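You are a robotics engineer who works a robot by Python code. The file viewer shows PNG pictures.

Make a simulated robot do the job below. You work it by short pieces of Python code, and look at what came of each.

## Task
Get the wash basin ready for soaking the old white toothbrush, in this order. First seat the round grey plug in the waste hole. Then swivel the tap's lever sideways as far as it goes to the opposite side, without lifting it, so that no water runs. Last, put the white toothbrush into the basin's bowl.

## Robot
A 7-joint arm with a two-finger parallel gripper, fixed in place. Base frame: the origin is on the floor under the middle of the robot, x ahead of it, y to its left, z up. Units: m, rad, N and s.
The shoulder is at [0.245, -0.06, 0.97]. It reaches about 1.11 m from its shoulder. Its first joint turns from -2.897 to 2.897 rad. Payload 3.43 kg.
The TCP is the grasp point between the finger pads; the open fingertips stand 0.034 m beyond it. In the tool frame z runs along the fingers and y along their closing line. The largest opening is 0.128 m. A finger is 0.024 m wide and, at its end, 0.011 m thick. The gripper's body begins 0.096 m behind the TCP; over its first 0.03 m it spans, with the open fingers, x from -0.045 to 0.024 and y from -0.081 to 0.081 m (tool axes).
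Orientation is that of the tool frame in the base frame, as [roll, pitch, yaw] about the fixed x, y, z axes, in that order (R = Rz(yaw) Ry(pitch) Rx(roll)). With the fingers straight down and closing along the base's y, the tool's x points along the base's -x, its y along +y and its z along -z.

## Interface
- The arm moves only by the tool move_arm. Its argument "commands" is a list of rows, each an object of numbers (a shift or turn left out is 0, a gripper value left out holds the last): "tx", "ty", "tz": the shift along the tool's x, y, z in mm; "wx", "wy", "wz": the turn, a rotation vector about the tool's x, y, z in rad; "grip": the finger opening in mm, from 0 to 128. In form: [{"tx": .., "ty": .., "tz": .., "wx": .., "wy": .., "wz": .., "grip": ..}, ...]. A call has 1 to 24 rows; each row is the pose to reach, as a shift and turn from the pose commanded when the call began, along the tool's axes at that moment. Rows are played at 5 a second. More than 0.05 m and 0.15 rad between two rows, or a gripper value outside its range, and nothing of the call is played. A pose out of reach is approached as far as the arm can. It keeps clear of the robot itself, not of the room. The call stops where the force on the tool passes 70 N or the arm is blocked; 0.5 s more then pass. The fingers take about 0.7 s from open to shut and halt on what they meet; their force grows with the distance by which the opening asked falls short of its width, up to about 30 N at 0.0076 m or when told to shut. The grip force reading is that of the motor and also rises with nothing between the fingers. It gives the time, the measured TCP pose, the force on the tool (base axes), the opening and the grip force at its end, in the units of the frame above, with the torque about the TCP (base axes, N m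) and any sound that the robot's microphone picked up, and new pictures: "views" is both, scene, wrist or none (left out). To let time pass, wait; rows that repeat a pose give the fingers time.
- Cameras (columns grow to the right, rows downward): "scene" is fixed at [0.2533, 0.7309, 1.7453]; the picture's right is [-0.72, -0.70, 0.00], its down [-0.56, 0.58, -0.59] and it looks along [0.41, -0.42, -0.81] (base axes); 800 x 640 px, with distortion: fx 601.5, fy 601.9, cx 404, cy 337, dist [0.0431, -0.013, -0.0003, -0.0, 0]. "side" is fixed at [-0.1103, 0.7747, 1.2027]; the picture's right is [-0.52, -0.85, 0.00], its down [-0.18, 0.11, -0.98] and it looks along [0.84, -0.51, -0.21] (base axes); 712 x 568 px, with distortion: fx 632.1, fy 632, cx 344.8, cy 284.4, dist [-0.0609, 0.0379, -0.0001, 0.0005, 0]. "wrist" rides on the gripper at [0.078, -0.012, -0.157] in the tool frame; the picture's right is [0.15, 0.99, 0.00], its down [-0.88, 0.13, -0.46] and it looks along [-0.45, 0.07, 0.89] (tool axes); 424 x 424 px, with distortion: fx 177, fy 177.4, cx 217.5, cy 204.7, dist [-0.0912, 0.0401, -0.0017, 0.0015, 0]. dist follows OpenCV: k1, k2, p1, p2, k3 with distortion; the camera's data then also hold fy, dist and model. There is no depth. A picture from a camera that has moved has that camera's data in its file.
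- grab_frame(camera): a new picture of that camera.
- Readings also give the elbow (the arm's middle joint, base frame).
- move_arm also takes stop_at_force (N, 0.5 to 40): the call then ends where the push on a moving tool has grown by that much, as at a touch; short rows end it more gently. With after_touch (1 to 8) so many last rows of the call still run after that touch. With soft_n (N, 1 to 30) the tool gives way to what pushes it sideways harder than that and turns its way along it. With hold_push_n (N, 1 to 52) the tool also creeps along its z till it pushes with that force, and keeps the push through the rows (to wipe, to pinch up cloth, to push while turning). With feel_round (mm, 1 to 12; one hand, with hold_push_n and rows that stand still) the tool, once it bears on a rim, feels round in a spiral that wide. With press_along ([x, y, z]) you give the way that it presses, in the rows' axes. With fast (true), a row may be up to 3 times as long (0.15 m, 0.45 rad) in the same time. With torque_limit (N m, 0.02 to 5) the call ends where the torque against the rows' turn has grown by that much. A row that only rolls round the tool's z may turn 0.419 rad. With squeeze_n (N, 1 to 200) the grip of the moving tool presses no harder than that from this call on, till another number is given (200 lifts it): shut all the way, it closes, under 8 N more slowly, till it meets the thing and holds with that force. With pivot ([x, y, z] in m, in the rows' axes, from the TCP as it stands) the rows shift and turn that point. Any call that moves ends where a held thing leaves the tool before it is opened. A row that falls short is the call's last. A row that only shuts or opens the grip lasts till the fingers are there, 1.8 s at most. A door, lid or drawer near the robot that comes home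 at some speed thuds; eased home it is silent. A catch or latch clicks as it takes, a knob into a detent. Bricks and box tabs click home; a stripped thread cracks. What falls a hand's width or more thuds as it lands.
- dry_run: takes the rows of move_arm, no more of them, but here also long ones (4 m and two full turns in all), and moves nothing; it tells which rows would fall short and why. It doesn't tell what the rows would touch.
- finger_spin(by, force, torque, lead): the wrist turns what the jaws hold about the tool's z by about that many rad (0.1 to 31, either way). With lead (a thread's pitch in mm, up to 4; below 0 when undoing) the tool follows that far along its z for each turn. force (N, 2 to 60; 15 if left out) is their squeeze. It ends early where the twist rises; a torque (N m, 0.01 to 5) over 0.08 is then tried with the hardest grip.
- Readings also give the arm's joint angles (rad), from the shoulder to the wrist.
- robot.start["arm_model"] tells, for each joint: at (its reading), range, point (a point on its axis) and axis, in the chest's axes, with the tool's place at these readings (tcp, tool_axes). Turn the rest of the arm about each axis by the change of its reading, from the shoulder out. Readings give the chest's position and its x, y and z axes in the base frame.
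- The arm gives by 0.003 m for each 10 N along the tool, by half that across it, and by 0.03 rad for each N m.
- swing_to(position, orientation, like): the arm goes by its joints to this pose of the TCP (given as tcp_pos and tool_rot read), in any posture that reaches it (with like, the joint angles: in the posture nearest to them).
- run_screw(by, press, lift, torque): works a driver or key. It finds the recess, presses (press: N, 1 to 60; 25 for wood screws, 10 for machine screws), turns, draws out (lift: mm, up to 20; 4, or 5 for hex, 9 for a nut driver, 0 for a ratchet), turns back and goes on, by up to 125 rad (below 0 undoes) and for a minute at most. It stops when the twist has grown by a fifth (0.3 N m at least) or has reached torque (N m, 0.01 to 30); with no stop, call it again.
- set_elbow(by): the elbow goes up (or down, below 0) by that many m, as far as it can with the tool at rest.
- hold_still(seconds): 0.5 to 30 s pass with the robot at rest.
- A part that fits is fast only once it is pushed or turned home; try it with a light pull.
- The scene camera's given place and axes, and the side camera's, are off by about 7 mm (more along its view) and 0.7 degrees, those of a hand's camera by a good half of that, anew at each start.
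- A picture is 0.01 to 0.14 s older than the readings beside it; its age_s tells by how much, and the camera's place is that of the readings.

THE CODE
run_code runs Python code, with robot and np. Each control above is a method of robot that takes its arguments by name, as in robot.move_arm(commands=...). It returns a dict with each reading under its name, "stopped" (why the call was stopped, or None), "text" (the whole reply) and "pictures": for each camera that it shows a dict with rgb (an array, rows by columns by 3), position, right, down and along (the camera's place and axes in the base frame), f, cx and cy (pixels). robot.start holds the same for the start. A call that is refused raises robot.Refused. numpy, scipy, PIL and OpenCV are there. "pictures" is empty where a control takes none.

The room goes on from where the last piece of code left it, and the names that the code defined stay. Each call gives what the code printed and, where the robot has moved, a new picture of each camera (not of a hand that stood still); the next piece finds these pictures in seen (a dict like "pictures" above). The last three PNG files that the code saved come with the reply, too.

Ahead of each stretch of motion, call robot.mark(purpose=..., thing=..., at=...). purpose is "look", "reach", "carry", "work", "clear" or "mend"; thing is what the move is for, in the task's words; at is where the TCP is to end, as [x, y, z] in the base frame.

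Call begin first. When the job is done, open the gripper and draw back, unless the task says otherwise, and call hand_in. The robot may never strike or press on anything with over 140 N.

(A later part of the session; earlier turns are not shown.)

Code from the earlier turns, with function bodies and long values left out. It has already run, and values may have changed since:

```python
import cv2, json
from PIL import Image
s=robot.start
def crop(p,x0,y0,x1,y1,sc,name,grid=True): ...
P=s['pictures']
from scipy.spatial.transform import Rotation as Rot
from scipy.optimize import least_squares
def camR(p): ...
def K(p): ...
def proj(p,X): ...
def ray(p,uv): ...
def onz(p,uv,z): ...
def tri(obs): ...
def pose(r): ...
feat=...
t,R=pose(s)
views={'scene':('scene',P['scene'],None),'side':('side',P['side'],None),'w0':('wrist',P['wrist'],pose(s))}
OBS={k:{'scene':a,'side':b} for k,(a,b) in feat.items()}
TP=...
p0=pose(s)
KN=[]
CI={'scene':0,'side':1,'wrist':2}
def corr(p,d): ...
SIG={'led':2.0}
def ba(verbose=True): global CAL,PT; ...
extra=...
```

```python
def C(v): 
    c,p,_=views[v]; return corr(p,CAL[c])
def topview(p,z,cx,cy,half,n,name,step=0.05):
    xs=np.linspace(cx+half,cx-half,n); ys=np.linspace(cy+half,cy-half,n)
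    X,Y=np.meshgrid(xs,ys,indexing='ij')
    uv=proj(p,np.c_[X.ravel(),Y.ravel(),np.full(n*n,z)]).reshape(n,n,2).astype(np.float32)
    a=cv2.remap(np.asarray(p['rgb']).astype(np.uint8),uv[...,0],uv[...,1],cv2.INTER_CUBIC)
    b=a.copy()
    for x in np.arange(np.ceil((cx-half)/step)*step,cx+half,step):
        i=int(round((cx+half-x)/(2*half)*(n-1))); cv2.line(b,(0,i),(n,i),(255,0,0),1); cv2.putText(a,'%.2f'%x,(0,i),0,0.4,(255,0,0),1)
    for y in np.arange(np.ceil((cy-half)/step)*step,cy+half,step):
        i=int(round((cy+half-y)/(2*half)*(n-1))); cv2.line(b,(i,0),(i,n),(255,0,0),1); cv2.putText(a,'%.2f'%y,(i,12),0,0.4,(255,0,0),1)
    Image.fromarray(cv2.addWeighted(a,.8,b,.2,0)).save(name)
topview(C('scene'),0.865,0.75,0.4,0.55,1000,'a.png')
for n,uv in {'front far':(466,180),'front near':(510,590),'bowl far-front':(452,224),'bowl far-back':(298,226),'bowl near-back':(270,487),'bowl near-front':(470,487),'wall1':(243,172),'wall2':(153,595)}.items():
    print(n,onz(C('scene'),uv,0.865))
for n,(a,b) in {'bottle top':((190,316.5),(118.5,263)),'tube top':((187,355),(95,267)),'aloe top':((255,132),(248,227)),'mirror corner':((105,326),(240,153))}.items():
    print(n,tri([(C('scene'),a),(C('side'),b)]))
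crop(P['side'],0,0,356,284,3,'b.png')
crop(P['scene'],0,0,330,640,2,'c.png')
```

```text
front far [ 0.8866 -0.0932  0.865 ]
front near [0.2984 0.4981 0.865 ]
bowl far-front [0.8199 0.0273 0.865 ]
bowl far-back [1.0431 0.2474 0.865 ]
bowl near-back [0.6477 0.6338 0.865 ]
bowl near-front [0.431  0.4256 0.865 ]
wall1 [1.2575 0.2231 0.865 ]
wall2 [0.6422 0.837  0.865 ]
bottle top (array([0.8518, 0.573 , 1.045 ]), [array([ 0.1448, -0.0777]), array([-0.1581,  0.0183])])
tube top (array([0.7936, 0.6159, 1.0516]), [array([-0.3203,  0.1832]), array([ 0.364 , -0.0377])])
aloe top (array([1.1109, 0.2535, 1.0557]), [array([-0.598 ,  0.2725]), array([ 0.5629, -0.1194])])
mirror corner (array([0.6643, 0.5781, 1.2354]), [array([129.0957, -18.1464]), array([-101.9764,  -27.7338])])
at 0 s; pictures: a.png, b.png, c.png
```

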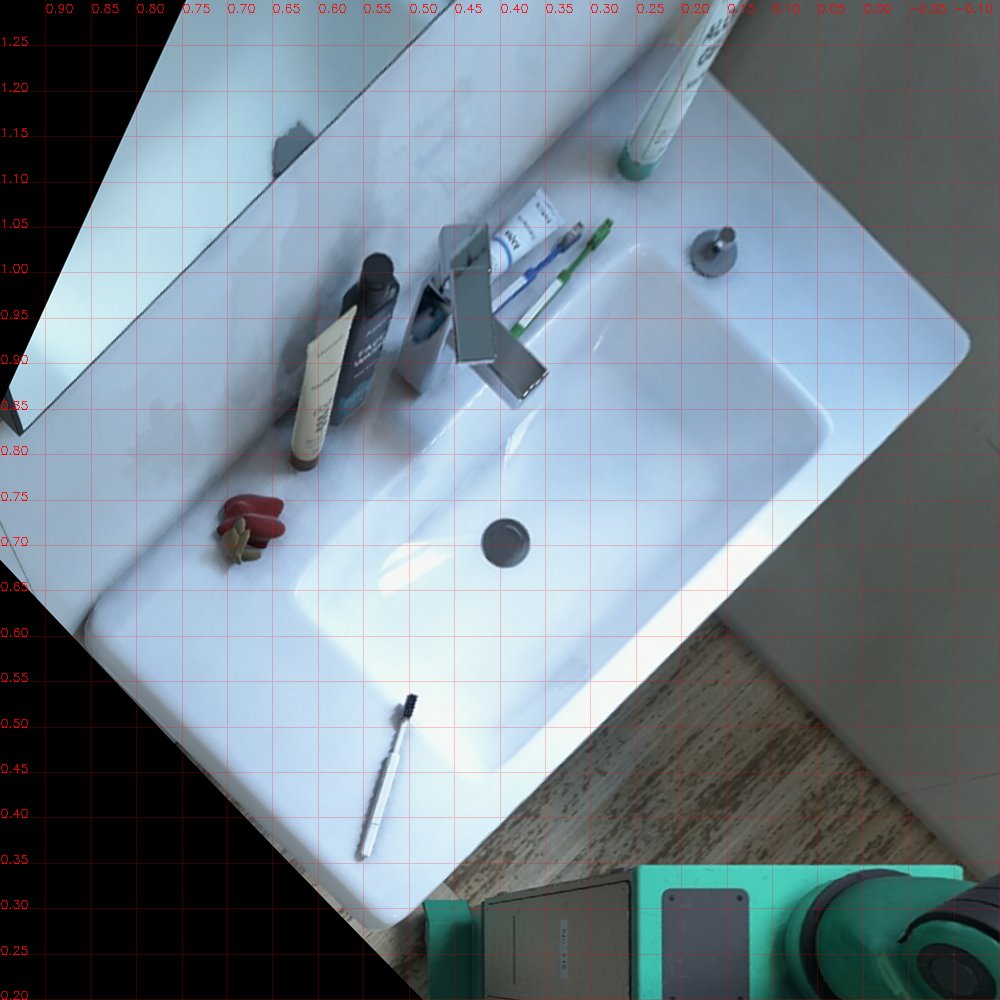

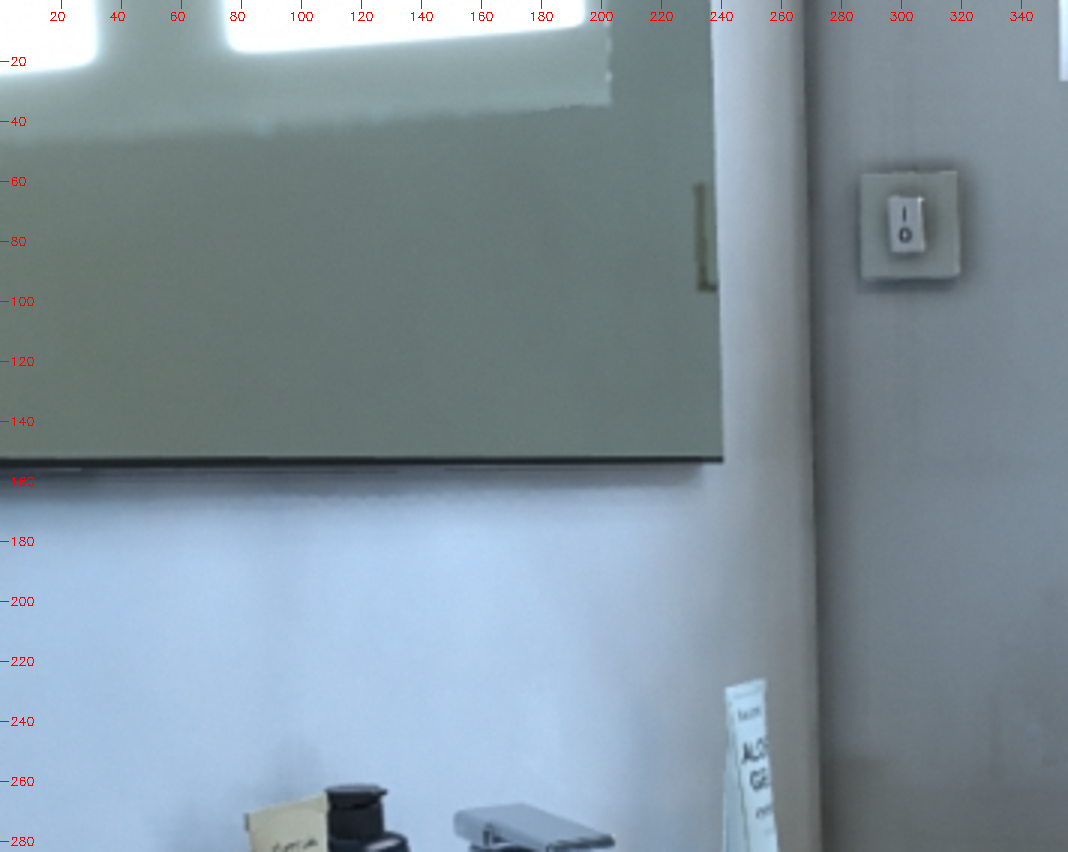

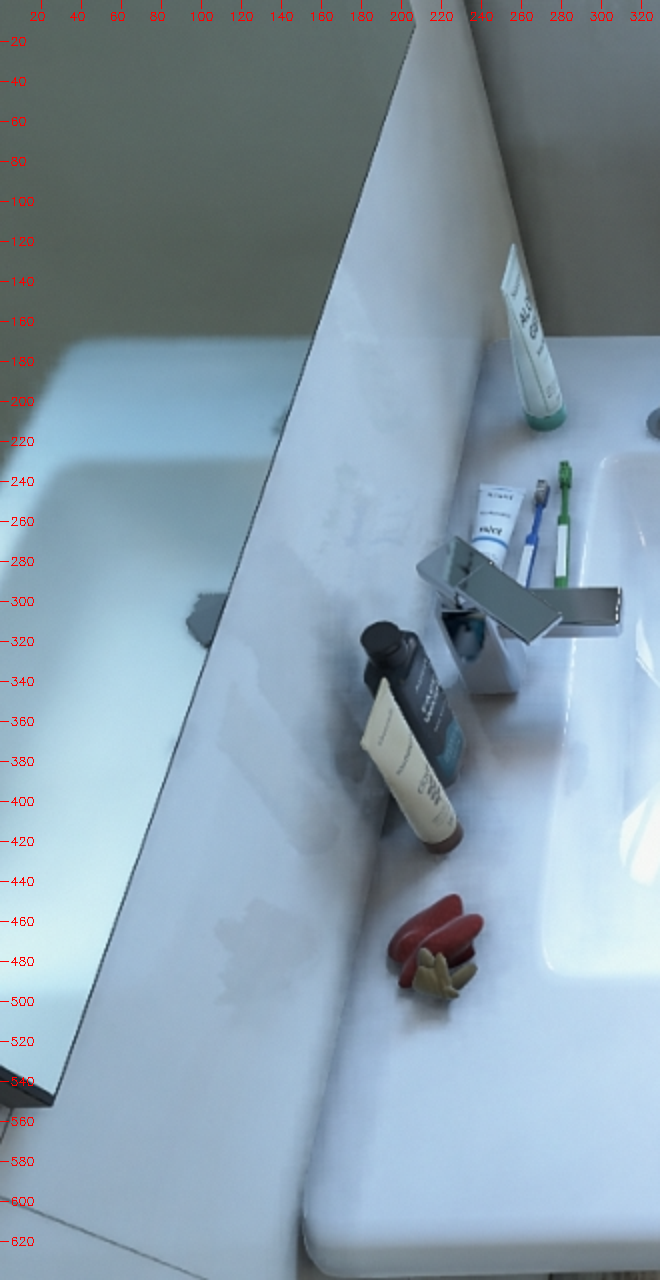

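```python
print(tri([(C('scene'),(207,13)),(C('side'),(240,153))]))
print('side wall',onz(C('scene'),(500,316),0),onz(C('scene'),(690,312),0))
from scipy.spatial.transform import Slerp
from scipy.interpolate import BSpline
cur=s
def Rdown(yaw_deg,tilt_deg=0):
    # tilt>0: fingertips lean toward the tool's -x (away from the robot)
    return Rot.from_euler('z',yaw_deg,degrees=True).as_matrix()@np.diag([-1.,1,-1])@Rot.from_euler('y',-tilt_deg,degrees=True).as_matrix()
def torows(poses,base=None):
    t0,R0=base if base is not None else pose(cur)
    rows=[]
    for t,R,g in poses:
        d=R0.T@(np.array(t)-t0)*1e3; w=Rot.from_matrix(R0.T@R).as_rotvec()
        r=dict(tx=d[0],ty=d[1],tz=d[2],wx=w[0],wy=w[1],wz=w[2])
        if g is not None: r['grip']=g
        rows.append({k:float(v) for k,v in r.items()})
    return rows
def prof(n,a=0.3,b=0.35):
    u=np.linspace(0,1,2001); v=np.minimum(1,np.minimum(np.sin(np.minimum(u/a,1)*np.pi/2),np.sin(np.minimum((1-u)/b,1)*np.pi/2)))
    c=np.cumsum(v); c=(c-c[0])/(c[-1]-c[0]); return np.interp(np.arange(1,n+1)/n,u,c)
def path(ctrl,R1,g0=None,g1=None,vmax=0.042,wmax=0.12,rspan=(0,1),gspan=(0,1),start=None,nmin=3):
    t0,R0=start if start is not None else pose(cur)
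    c=np.array([t0]+[np.array(x,float) for x in ctrl]); k=min(2,len(c)-1)
    kn=np.r_[[0]*k,np.linspace(0,1,len(c)-k+1),[1]*k]
    pts=BSpline(kn,c,k)(np.linspace(0,1,600)); L=np.r_[0,np.cumsum(np.linalg.norm(np.diff(pts,axis=0),axis=1))]
    w=Rot.from_matrix(R0.T@R1).as_rotvec()
    for n in range(nmin,60):
        u=prof(n); ur=np.clip((u-rspan[0])/(rspan[1]-rspan[0]),0,1)
        if np.diff(np.r_[0,u]).max()*L[-1]<=vmax and np.diff(np.r_[0,ur]).max()*np.linalg.norm(w)<=wmax: break
    out=[]
    for a,b in zip(u,ur):
        t=np.array([np.interp(a*L[-1],L,pts[:,i]) for i in range(3)])
        g=None if g1 is None else g0+(g1-g0)*float(np.clip((a-gspan[0])/(gspan[1]-gspan[0]),0,1))
        out.append((t,R0@Rot.from_rotvec(w*b).as_matrix(),g))
    return out
def go(poses,base=None,**kw):
    global cur
    cur=robot.move_arm(commands=torows(poses,base),**kw); print(cur['text'].split('chest position')[0],cur['text'].split(']]')[-1],'stopped:',cur['stopped']); return cur
pp=path([(0.99,0.165,1.10),(1.014,0.170,0.975)],Rdown(45),128,50,rspan=(0,.9),gspan=(0.1,.8))
print(len(pp)); print(robot.dry_run(commands=torows(pp))['text'])
print(robot.dry_run(commands=torows([pp[-1],((1.014,0.170,0.912),Rdown(45),None),((1.0,0.170,0.96),Rdown(45),None),((0.74,0.335,0.9),Rdown(45),None),((0.7555,0.353,0.80),Rdown(45),None)]))['text'])
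```

```text
(array([1.2368, 0.2151, 1.2073]), [array([-0.2302,  0.1005]), array([ 0.1886, -0.0384])])
side wall [ 0.9421 -0.4409  0.    ] [ 0.4639 -0.921   0.    ]
18
every row is in reach
every row is in reach
at 0 s; pictures: scene, wrist, side
```

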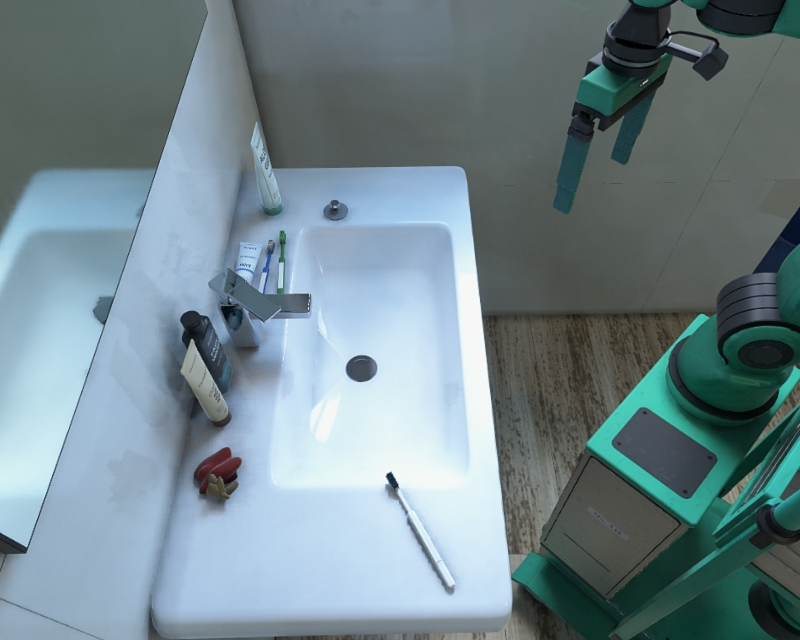

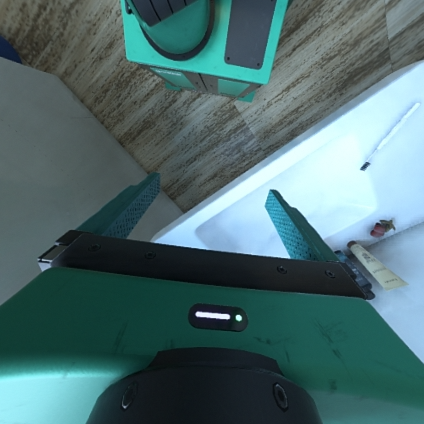

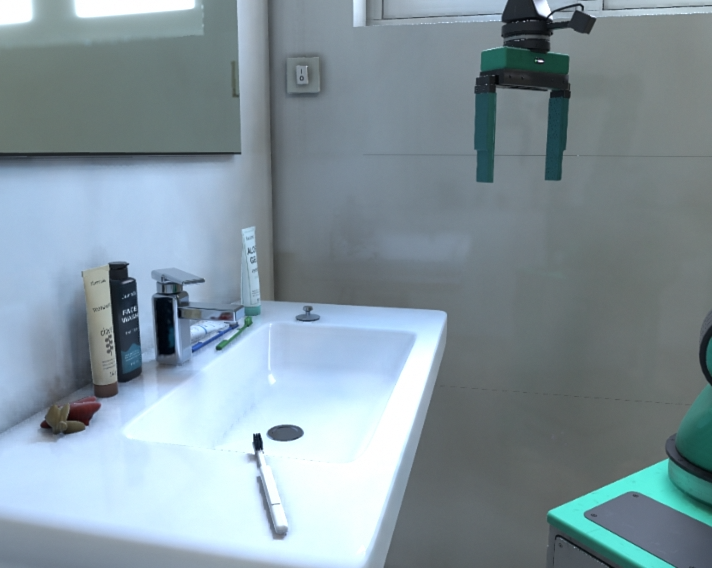

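```python
robot.mark(purpose='reach',thing='round grey plug',at=[1.014,0.170,0.912])
pp=path([(0.99,0.165,1.09),(1.014,0.170,0.962)],Rdown(45),128,50,rspan=(0,.9),gspan=(0.1,.8))
r=go(pp)
```

```text
time_s: 4.8
tcp_pos: [1.0138, 0.1707, 0.9647]
tool_rot: [3.141, 0.001, -2.36]
force: [0.3, -0.5, 0.2]
ft_torque: [-0.02, 0.0, 0.03]
grip_width: 0.05
finger_force: 0.1
joint angles: [-0.281, 0.899, -0.038, 0.75, -0.29, 1.473, -0.236]
elbow: [0.6124, 0.0457, 1.2205]
joints allow a turn about the tool's z of: [4.189, -3.316]
  stopped: None
at 5 s; pictures: scene, wrist, side
```

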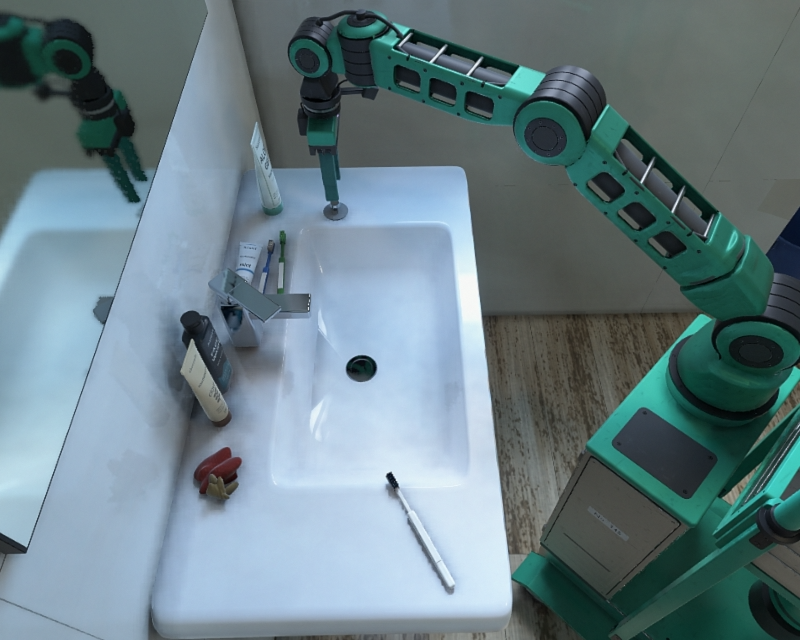

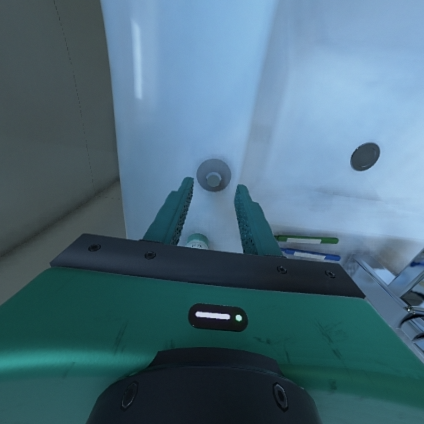

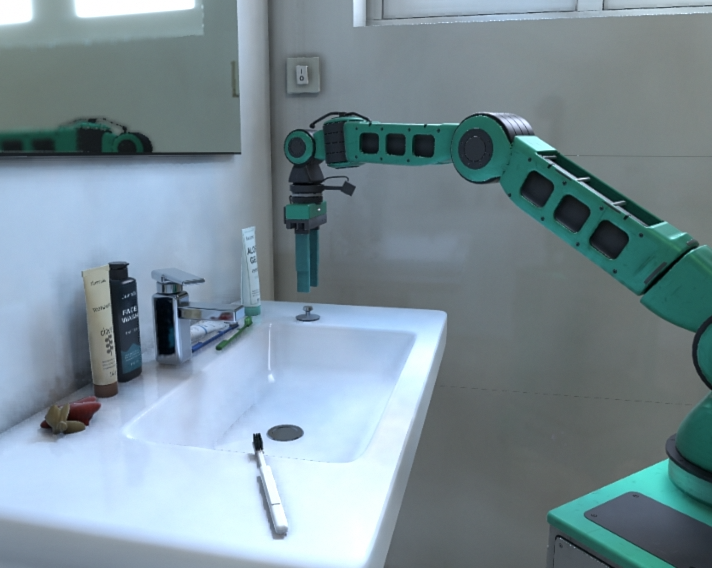

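```python
S1=dict(seen); 
g=robot.grab_frame(camera='wrist'); print(g['text'], g.keys())
print(S1['wrist']['position'],S1['wrist']['along'])
crop(S1['wrist'],175,145,260,210,12,'a.png')
crop(S1['side'],280,250,340,330,12,'b.png')
crop(S1['scene'],305,150,365,230,12,'c.png')
```

```text
taken dict_keys(['stopped', 'text', 'taken', 'pictures'])
[0.9667 0.1073 1.1221] [ 0.2741  0.3651 -0.8897]
at 5 s; pictures: a.png, b.png, c.png
```

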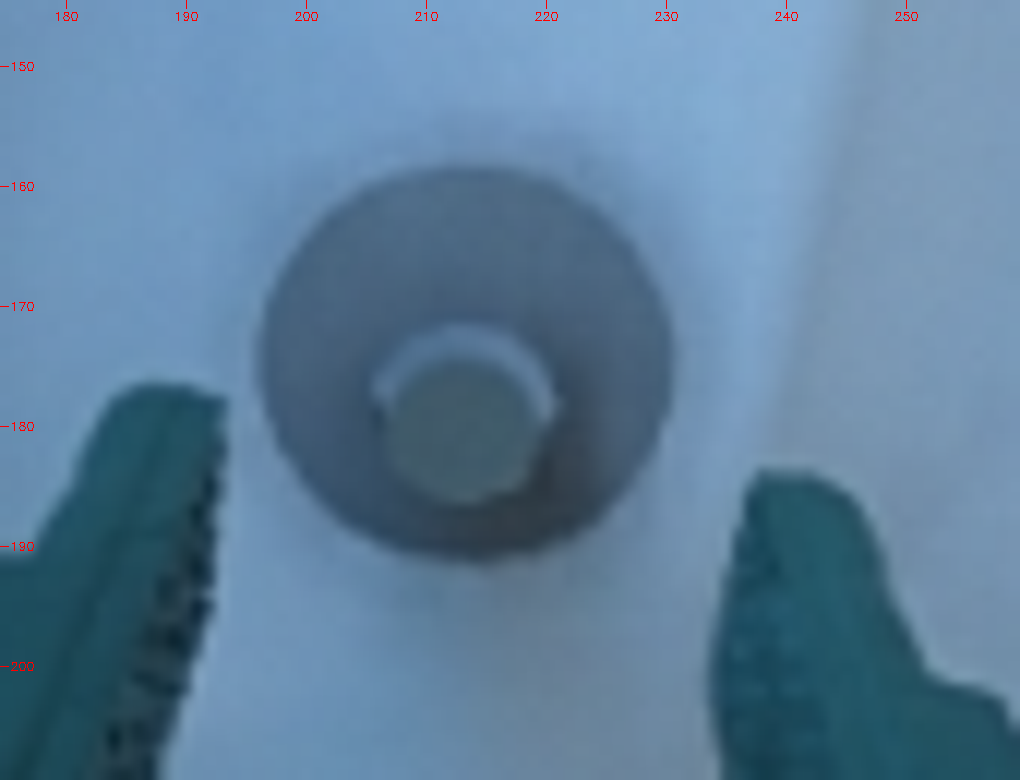

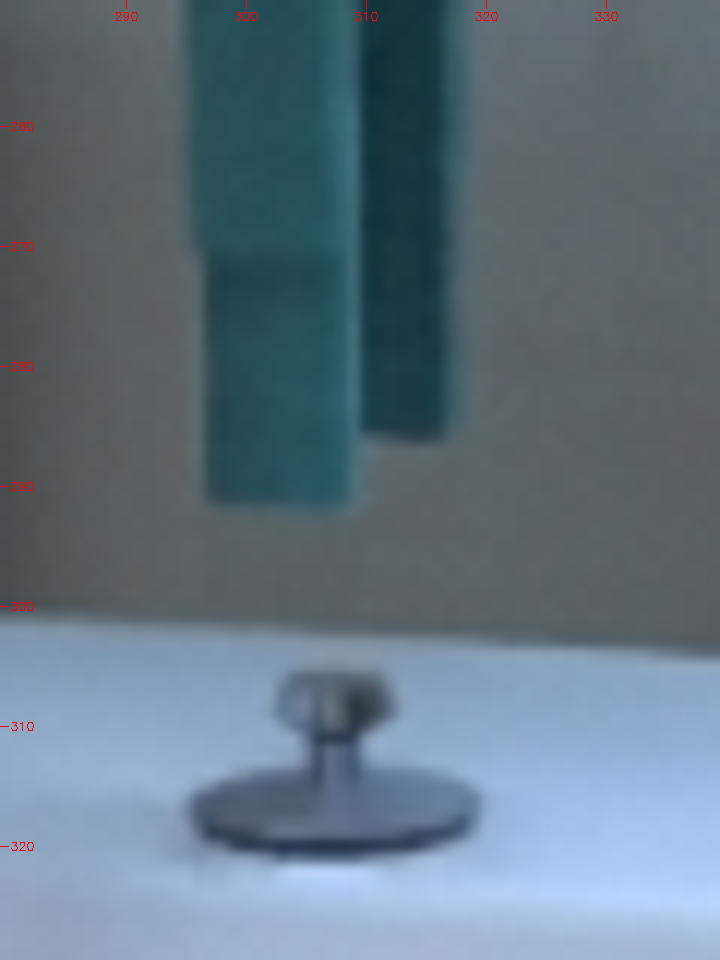

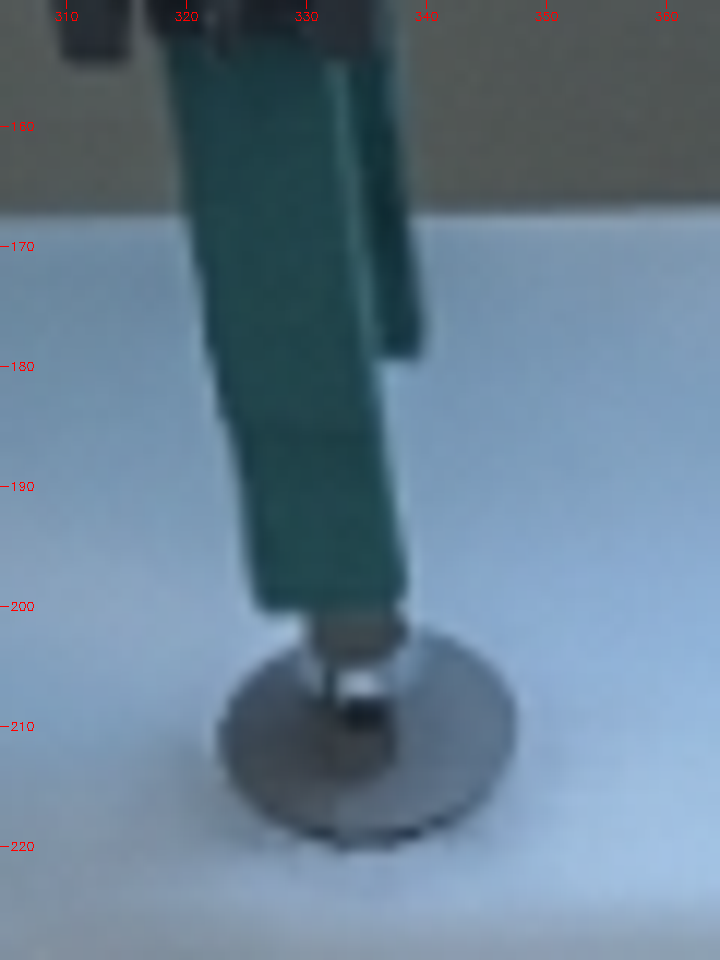

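```python
crop(S1['wrist'],340,130,395,185,16,'a.png')
crop(S1['wrist'],265,215,424,360,6,'b.png')
crop(S1['scene'],335,345,390,395,16,'c.png')
```

```text
at 5 s; pictures: a.png, b.png, c.png
```

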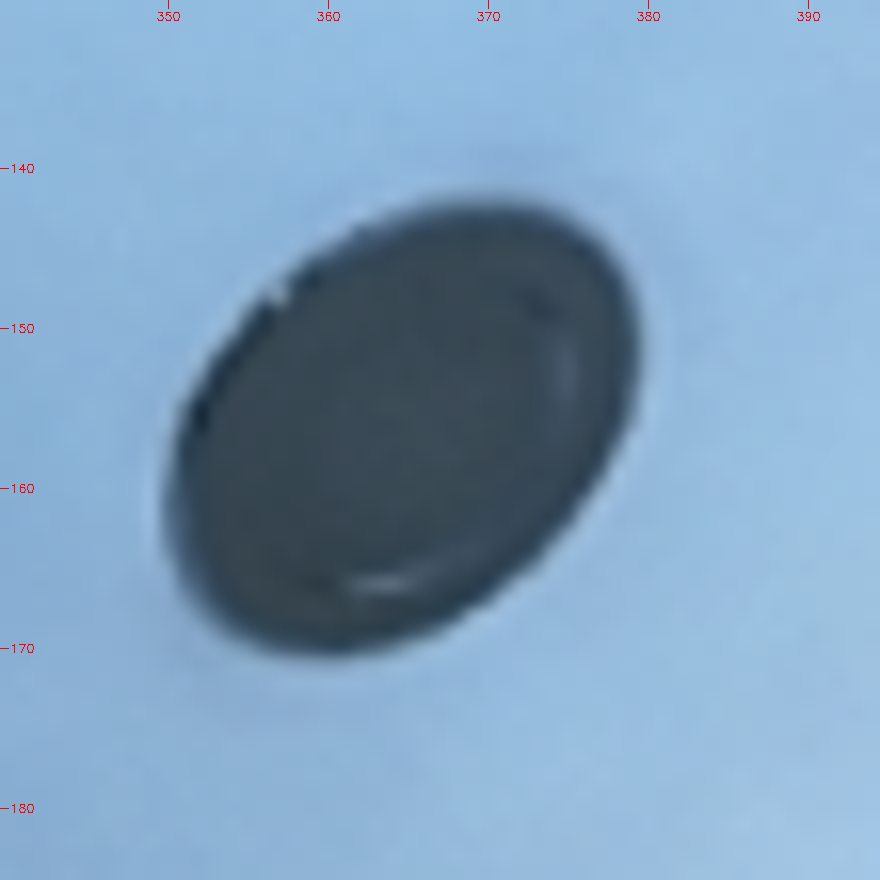

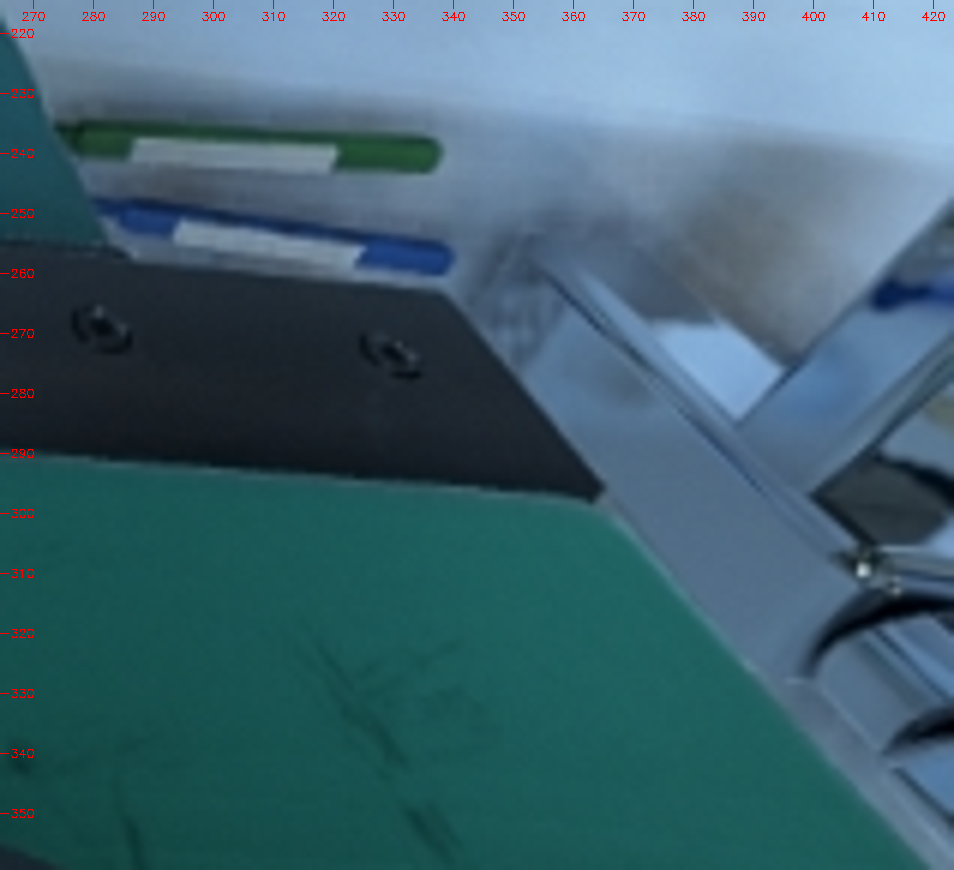

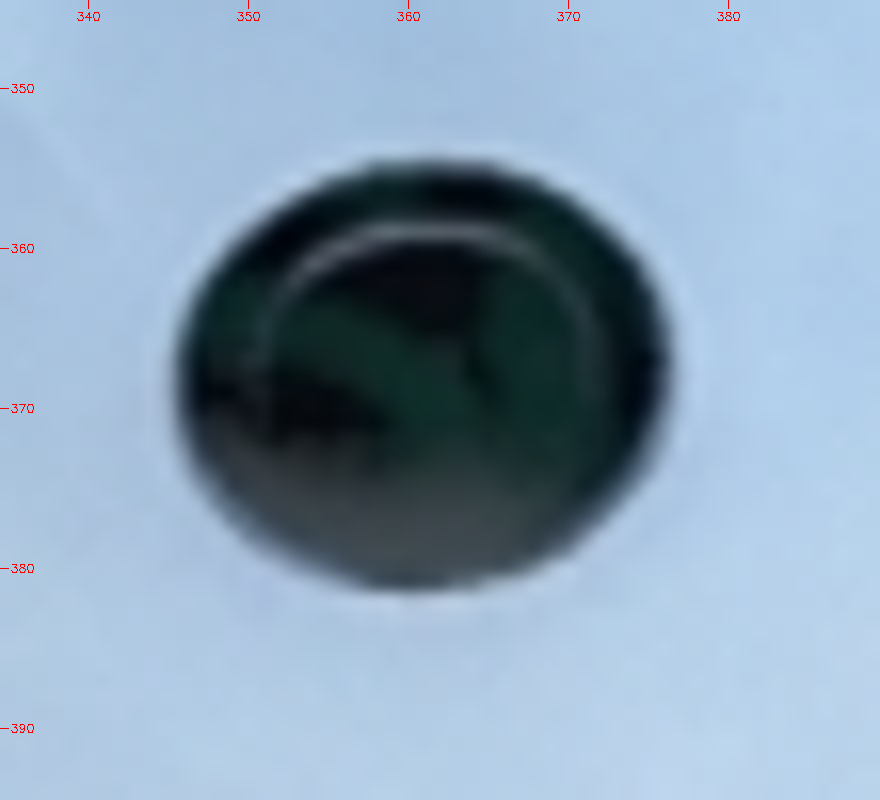

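```python
p1=pose(cur); views['w1']=('wrist',S1['wrist'],p1)
OBS['plugtop']['w1']=(213.0,180.4); OBS['plugdisc']['w1']=(213.3,174.9); OBS['hole']['w1']=(364.4,156.4)
OBS['gr1']={'w1':(286.6,239.7),'scene':(281,261.7)}
OBS['gr2']={'w1':(320.5,241),'scene':(280,287.7),'side':(225.3,339.7)}
OBS['bl1']={'w1':(293.6,253.4),'scene':(264.4,272)}
def kn(v,p,tp,uv,sig=0.8): KN.append((v,p[0]+p[1]@np.array(tp),uv,sig))
kn('side',p1,(-0.0115,0.035,0.034),(296.6,291.5)); kn('side',p1,(0.0115,0.035,0.034),(308.4,291.9)); kn('side',p1,(0.0115,-0.025,0.034),(316.5,286.3))
kn('scene',p1,(-0.0115,0.035,0.034),(325.8,200.5)); kn('scene',p1,(0.0115,0.035,0.034),(338,200.3)); kn('scene',p1,(0.0115,-0.025,0.034),(339.5,179.5))
kn('w1',p1,(0.0115,-0.025,0.034),(193.3,177.7)); kn('w1',p1,(0.0115,0.025,0.034),(237,183.6))
ba()
print(p1[1].T@(PT['plugtop']-p1[0]),p1[1].T@(PT['plugdisc']-p1[0]))
```

```text
{'scene': array([-0.0047,  0.0028,  0.0082,  0.0136,  0.0098, -0.0034]), 'side': array([ 0.0033,  0.0029,  0.0049, -0.0083, -0.0052, -0.0015]), 'wrist': array([ 0.0025,  0.0008, -0.0027, -0.005 , -0.0062,  0.0018])} 24.46446126685526
plugtop [1.0163 0.1697 0.893 ] sd [0.8 0.7 1.2] [('scene', [0.0, -0.3]), ('side', [-0.0, 0.2]), ('w1', [0.1, 0.0])]
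plugdisc [1.0163 0.1695 0.8701] sd [0.8 0.7 1.2] [('scene', [0.3, 0.0]), ('side', [0.2, 0.1]), ('w1', [-0.0, 0.4])]
hole [0.7552 0.3538 0.7586] sd [1.  1.1 1.3] [('scene', [0.3, -0.1]), ('side', [0.0, 0.1]), ('w1', [-0.0, 0.4])]
lev_tipL [0.7873 0.4982 1.0187] sd [1.9 1.1 1.6] [('scene', [0.6, -0.3]), ('side', [-0.7, 0.1])]
lev_tipR [0.7915 0.4643 1.0182] sd [1.8 1.1 1.5] [('scene', [-0.1, 0.1]), ('side', [0.1, -0.0])]
lev_backL [0.912  0.5118 1.0163] sd [2.1 1.1 1.6] [('scene', [-0.2, 0.1]), ('side', [0.3, -0.0])]
lev_backR [0.9146 0.4725 1.0173] sd [2.1 1.1 1.6] [('scene', [-0.4, 0.2]), ('side', [0.5, -0.1])]
spoutL [0.7902 0.4185 0.9632] sd [1.7 1.1 1.5] [('scene', [-0.1, 0.1]), ('side', [0.1, -0.0])]
spoutR [0.8191 0.3913 0.9624] sd [1.8 1.1 1.5] [('scene', [0.0, -0.0]), ('side', [-0.0, 0.0])]
tb_line [0.3899 0.5413 0.8744] sd [1.1 1.4 1.9] [('scene', [-0.0, 0.2]), ('side', [0.2, -0.0]), ('w0', [0.1, 0.4])]
tb_end [0.3563 0.5513 0.8725] sd [1.1 1.4 2. ] [('scene', [-0.2, 0.1]), ('side', [0.1, -0.1]), ('w0', [-0.1, -0.1])]
tb_tip [0.5287 0.4998 0.8815] sd [1.3 1.2 1.8] [('scene', [0.4, -0.6]), ('side', [-0.2, 0.5]), ('w0', [0.9, 0.5])]
tb_sh [0.4664 0.5174 0.8736] sd [1.2 1.2 1.9] [('scene', [-0.2, -0.1]), ('side', [0.0, -0.0]), ('w0', [-0.0, -0.3])]
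s1 [0.3151 0.0752 0.7761] sd [1.  1.5 1.4] [('scene', [0.3, 0.4]), ('side', [-0.1, -0.2]), ('w0', [-0.2, 0.1])]
s2 [0.3151 0.1579 0.7762] sd [1.  1.4 1.4] [('scene', [0.3, 0.1]), ('side', [-0.1, -0.5]), ('w0', [-0.1, -0.0])]
s3 [0.1933 0.1577 0.7767] sd [1.2 1.5 1.5] [('scene', [-0.5, -0.2]), ('side', [-0.2, 0.6]), ('w0', [-0.3, -0.4])]
led [0.5148 0.0835 1.3265] sd [1.6 1.  1.2] [('scene', [-0.1, 0.1]), ('side', [0.3, 0.2]), ('w0', [0.0, 0.1])]
gr1 [0.9816 0.3405 0.8758] sd [0.9 1.  1.4] [('w1', [-0.0, 0.0]), ('scene', [0.0, 0.0])]
gr2 [0.9325 0.3827 0.8751] sd [1.  0.9 1.1] [('w1', [-0.1, -0.1]), ('scene', [0.2, 0.1]), ('side', [-0.2, -0.2])]
bl1 [0.9849 0.3787 0.8752] sd [1.  1.1 1.4] [('w1', [0.1, -0.2]), ('scene', [-0.2, -0.1])]
[('scene', [-0.2, -0.2]), ('scene', [0.5, -0.2]), ('scene', [-0.3, 0.3]), ('scene', [-0.2, 0.1]), ('side', [0.2, -0.2]), ('side', [0.5, -0.6]), ('side', [-0.4, -0.3]), ('side', [0.3, -0.2]), ('w0', [-0.6, -1.1]), ('w0', [-0.6, -0.3]), ('w0', [0.1, -0.6]), ('w0', [-0.2, -0.1]), ('side', [0.1, 0.2]), ('side', [-0.7, 0.4]), ('side', [-0.4, 0.0]), ('scene', [-0.1, 0.0]), ('scene', [-0.5, 0.1]), ('scene', [-0.4, 0.3]), ('w1', [1.3, 0.5]), ('w1', [0.4, 0.7])]
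[-0.001  -0.0025  0.0717] [-0.0008 -0.0027  0.0946]
at 5 s; pictures: none, as the robot has not moved
```

```python
G=(1.0163,0.1696,0.9075)
robot.mark(purpose='reach',thing='round grey plug',at=list(G))
pp=path([(1.0163,0.1696,0.94),G],Rdown(45),50,38,vmax=0.018)
pp+= [(pp[-1][0],pp[-1][1],0)]
r=go(pp,squeeze_n=25)
```

```text
time_s: 7.3
tcp_pos: [1.0167, 0.1699, 0.9074]
tool_rot: [3.141, -0.001, -2.352]
force: [1.9, 0.5, 2.1]
ft_torque: [-0.01, -0.08, 0.04]
grip_width: 0.0201
finger_force: 23.5
joint angles: [-0.297, 0.925, -0.084, 0.841, -0.304, 1.358, -0.246]
elbow: [0.6154, 0.0493, 1.2088]
joints allow a turn about the tool's z of: [4.363, -3.491]
  stopped: None
at 7 s; pictures: scene, wrist, side
```

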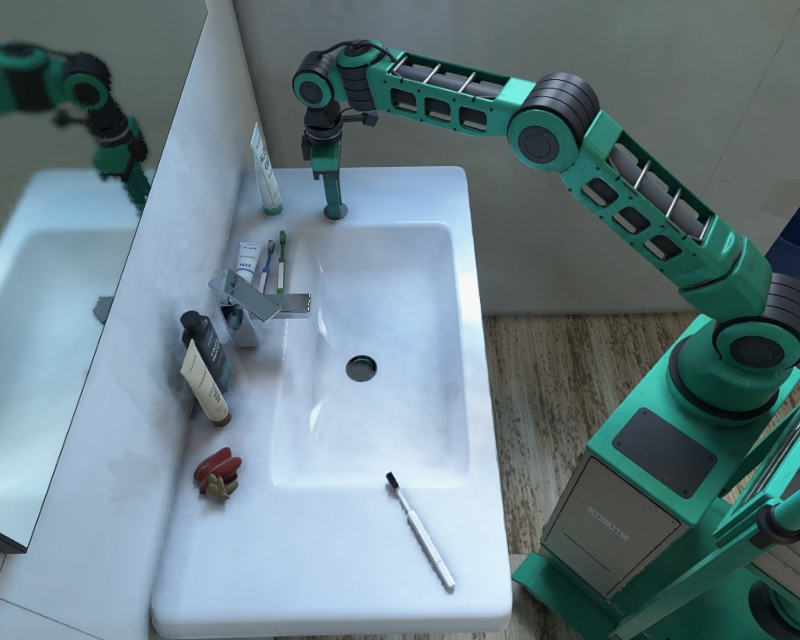

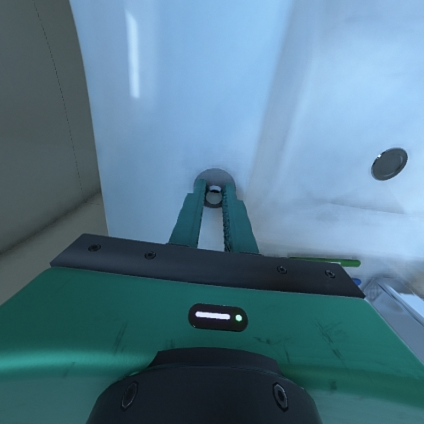

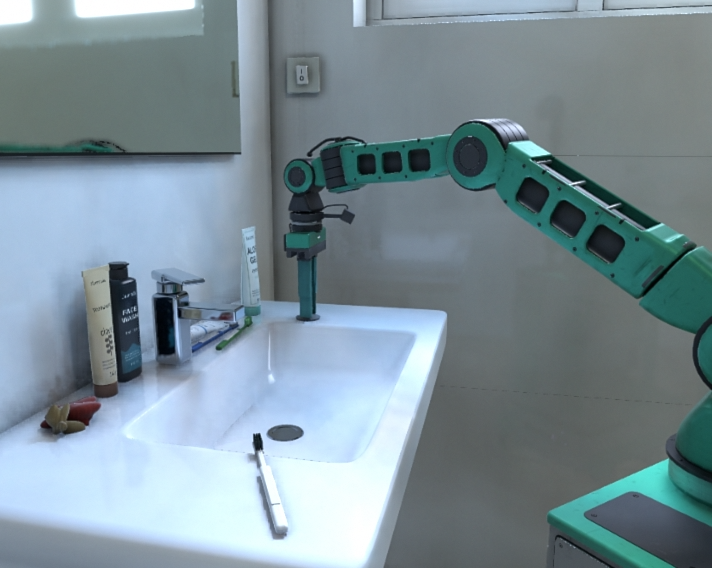

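```python
S2=dict(seen); p2=pose(cur); views['w2']=('wrist',S2['wrist'],p2)
crop(S2['wrist'],175,155,260,220,12,'a.png')
crop(S2['side'],260,150,370,330,6,'b.png')
crop(S2['scene'],280,70,390,230,6,'c.png')
for x in (-0.07,-0.06,-0.045,-0.024):
    print(x,[ (proj(C('scene'),p2[0]+p2[1]@np.array([x,0,z])).round(1).tolist(),proj(C('side'),p2[0]+p2[1]@np.array([x,0,z])).round(1).tolist()) for z in (-0.1,-0.15,-0.17)])
print(proj(C('w2'),PT['plugtop']),proj(C('w2'),PT['plugdisc']),proj(C('w2'),PT['hole']))
```

```text
-0.07 [([290.1, 156.0], [273.9, 250.2]), ([285.4, 133.0], [273.3, 226.0]), ([283.4, 123.3], [273.1, 216.2])]
-0.06 [([295.4, 155.9], [278.5, 250.3]), ([290.9, 132.9], [278.0, 226.1]), ([289.0, 123.3], [277.8, 216.3])]
-0.045 [([303.4, 155.8], [285.4, 250.6]), ([299.3, 132.8], [285.0, 226.3]), ([297.5, 123.1], [284.8, 216.4])]
-0.024 [([314.6, 155.6], [295.2, 250.9]), ([310.9, 132.6], [294.8, 226.5]), ([309.3, 122.9], [294.7, 216.6])]
[215.1358 194.8982] [215.1153 187.0943] [389.0263 162.96  ]
at 7 s; pictures: a.png, b.png, c.png
```

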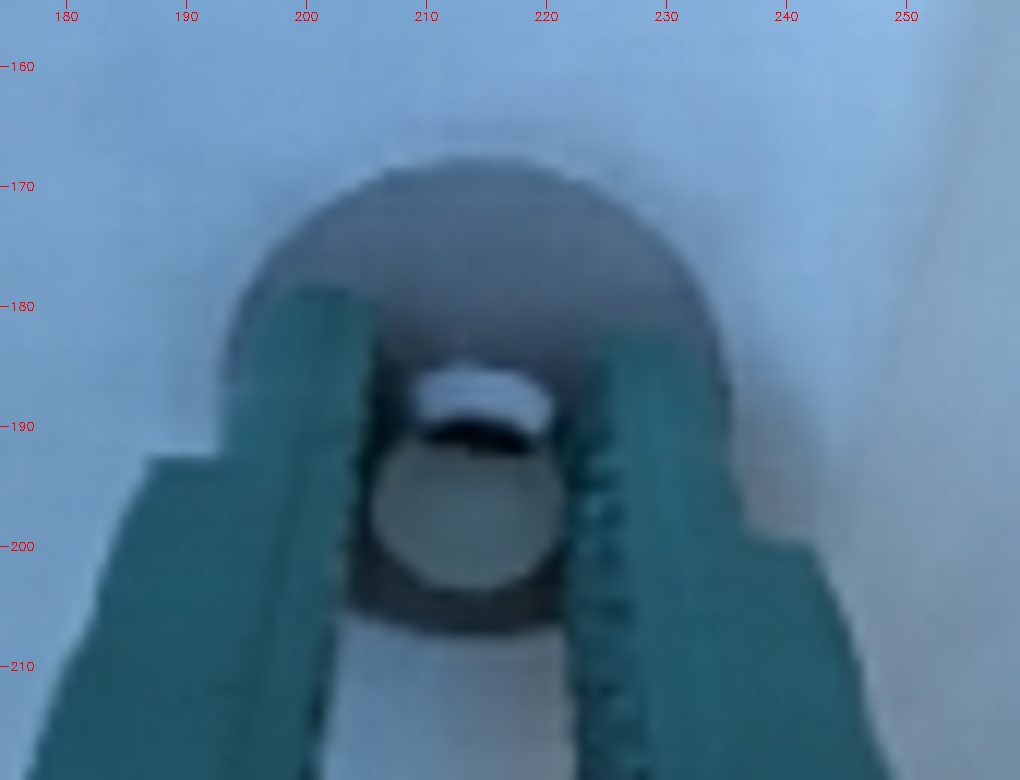

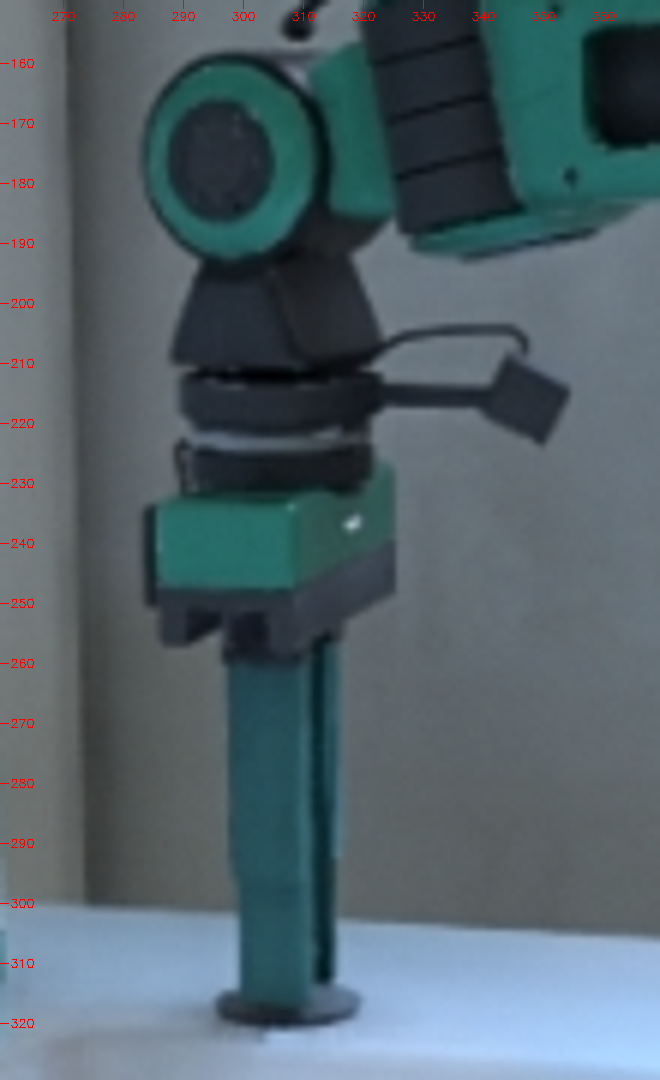

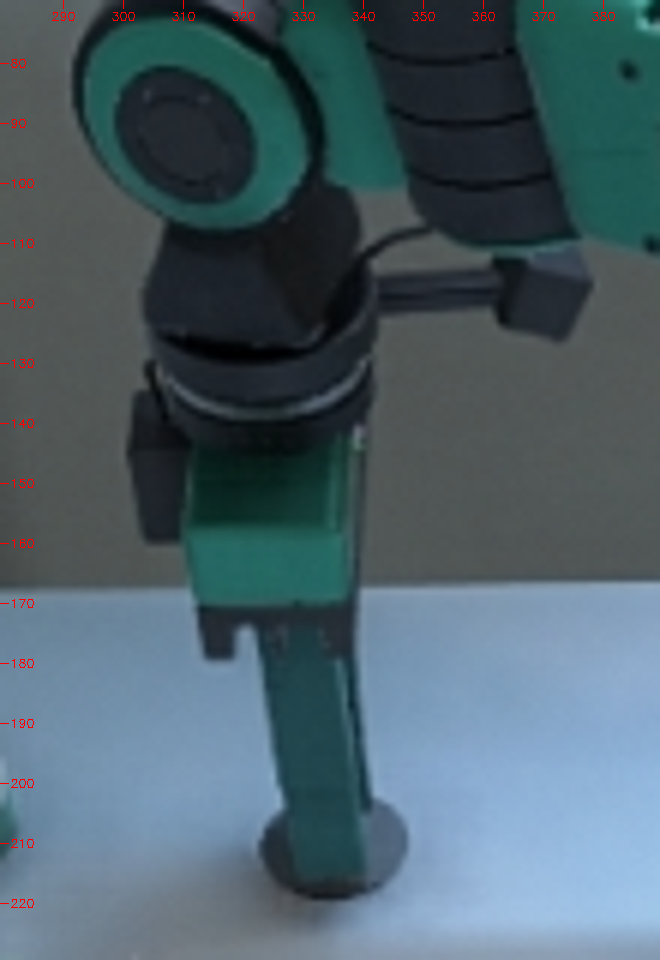

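```python
H=PT['hole'].copy(); U=np.array([1,-1,0])/2**.5; N=np.array([-1,-1,0])/2**.5
def B(a,n,z): x=H+a*U+n*N; x[2]=z; return x
robot.mark(purpose='carry',thing='round grey plug',at=[float(H[0]),float(H[1]),0.80])
pp=path([(1.0165,0.1698,0.965),B(0.2,0.010,0.958),B(0.01,0.012,0.915),B(0,0,0.830)],Rdown(45),vmax=0.038)
print(len(pp)); print(np.array([[(t-H)@U,(t-H)@N,t[2]] for t,_,_ in pp]))
r=go(pp)
```

```text
15
[[ 0.3147 -0.0547  0.9138]
 [ 0.3115 -0.0529  0.9316]
 [ 0.2965 -0.0444  0.953 ]
 [ 0.2679 -0.0282  0.9616]
 [ 0.2353 -0.0116  0.9596]
 [ 0.2008 -0.0002  0.9551]
 [ 0.1653  0.0067  0.949 ]
 [ 0.1295  0.0102  0.9419]
 [ 0.0937  0.0111  0.9336]
 [ 0.0597  0.0106  0.9201]
 [ 0.0312  0.0087  0.8991]
 [ 0.0128  0.0058  0.8736]
 [ 0.0039  0.0029  0.8507]
 [ 0.0007  0.0007  0.8353]
 [ 0.      0.      0.83  ]]
time_s: 10.8
tcp_pos: [0.7542, 0.354, 0.827]
tool_rot: [3.141, 0.004, -2.354]
force: [0.5, 1.0, 0.2]
ft_torque: [0.0, 0.0, 0.02]
grip_width: 0.0201
finger_force: 23.2
joint angles: [-0.785, 0.639, -0.154, 1.616, -0.133, 0.874, -0.024]
elbow: [0.4642, 0.153, 1.3163]
joints allow a turn about the tool's z of: [3.665, -3.491]
  stopped: None
at 11 s; pictures: scene, wrist, side
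```

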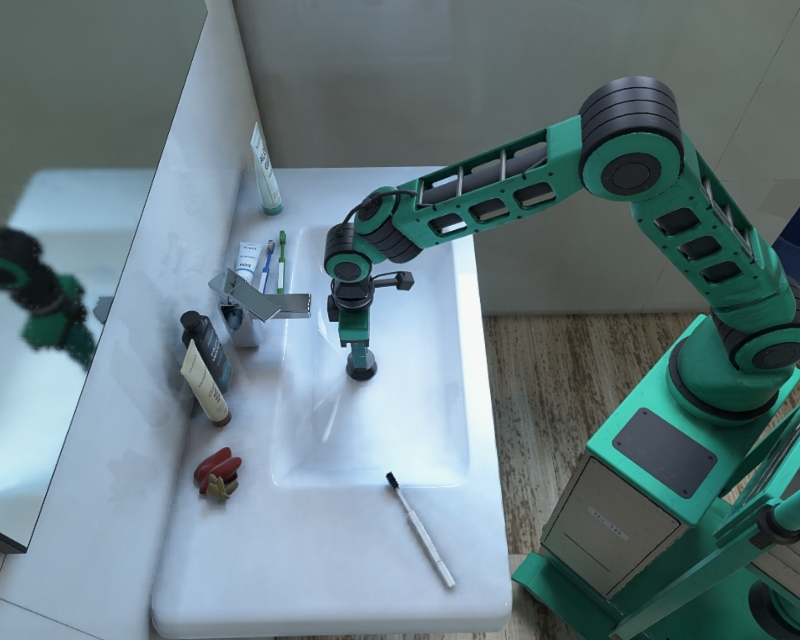

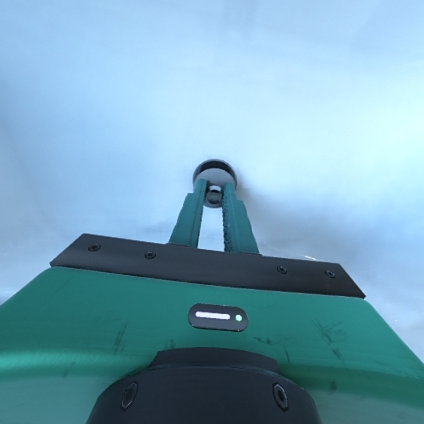

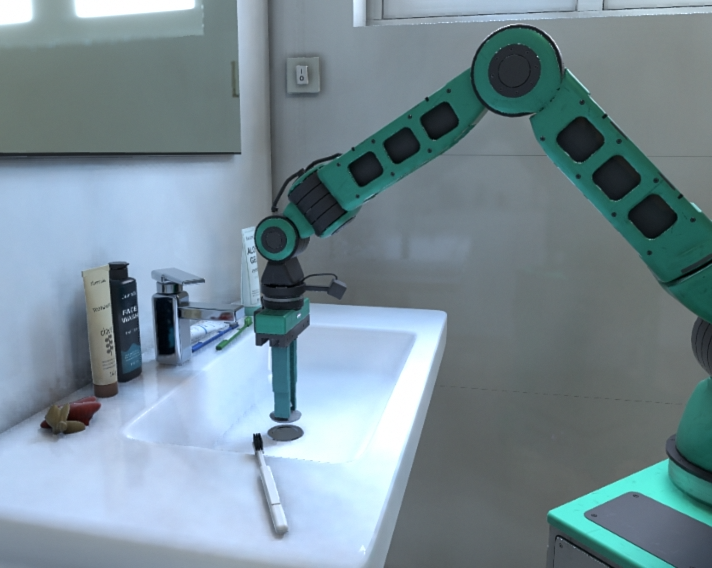

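```python
S3=dict(seen); p3=pose(cur); views['w3']=('wrist',S3['wrist'],p3)
def circ(c,r,n=60): 
    a=np.linspace(0,2*np.pi,n); return np.array(c)+r*np.c_[np.cos(a),np.sin(a),0*a]
def ov(pic,cam,x0,y0,x1,y1,sc,name,sets):
    crop(pic,x0,y0,x1,y1,sc,name); a=np.array(Image.open(name)); q=corr(pic,CAL[cam])
    for pts,col in sets:
        for u,v in np.atleast_2d(proj(q,pts)): cv2.circle(a,(int((u-x0+.5)*sc),int((v-y0+.5)*sc)),1,col,-1)
    Image.fromarray(a).save(name)
pl_t=p2[1].T@(PT['plugdisc']-p2[0]); print(pl_t)
pl=p3[0]+p3[1]@np.array([pl_t[0],0,pl_t[2]])
sets=[(circ(H,0.0305),(255,0,0)),(circ(H,0.021),(255,128,0)),(circ(pl,0.0255),(255,255,0))]
ov(S3['wrist'],'wrist',175,145,260,215,12,'a.png',sets)
ov(S3['side'],'side',255,390,315,450,14,'b.png',sets)
ov(S3['scene'],'scene',335,335,390,390,16,'c.png',sets)
```

```text
[ 0.0005 -0.0001  0.0373]
at 11 s; pictures: a.png, b.png, c.png
```

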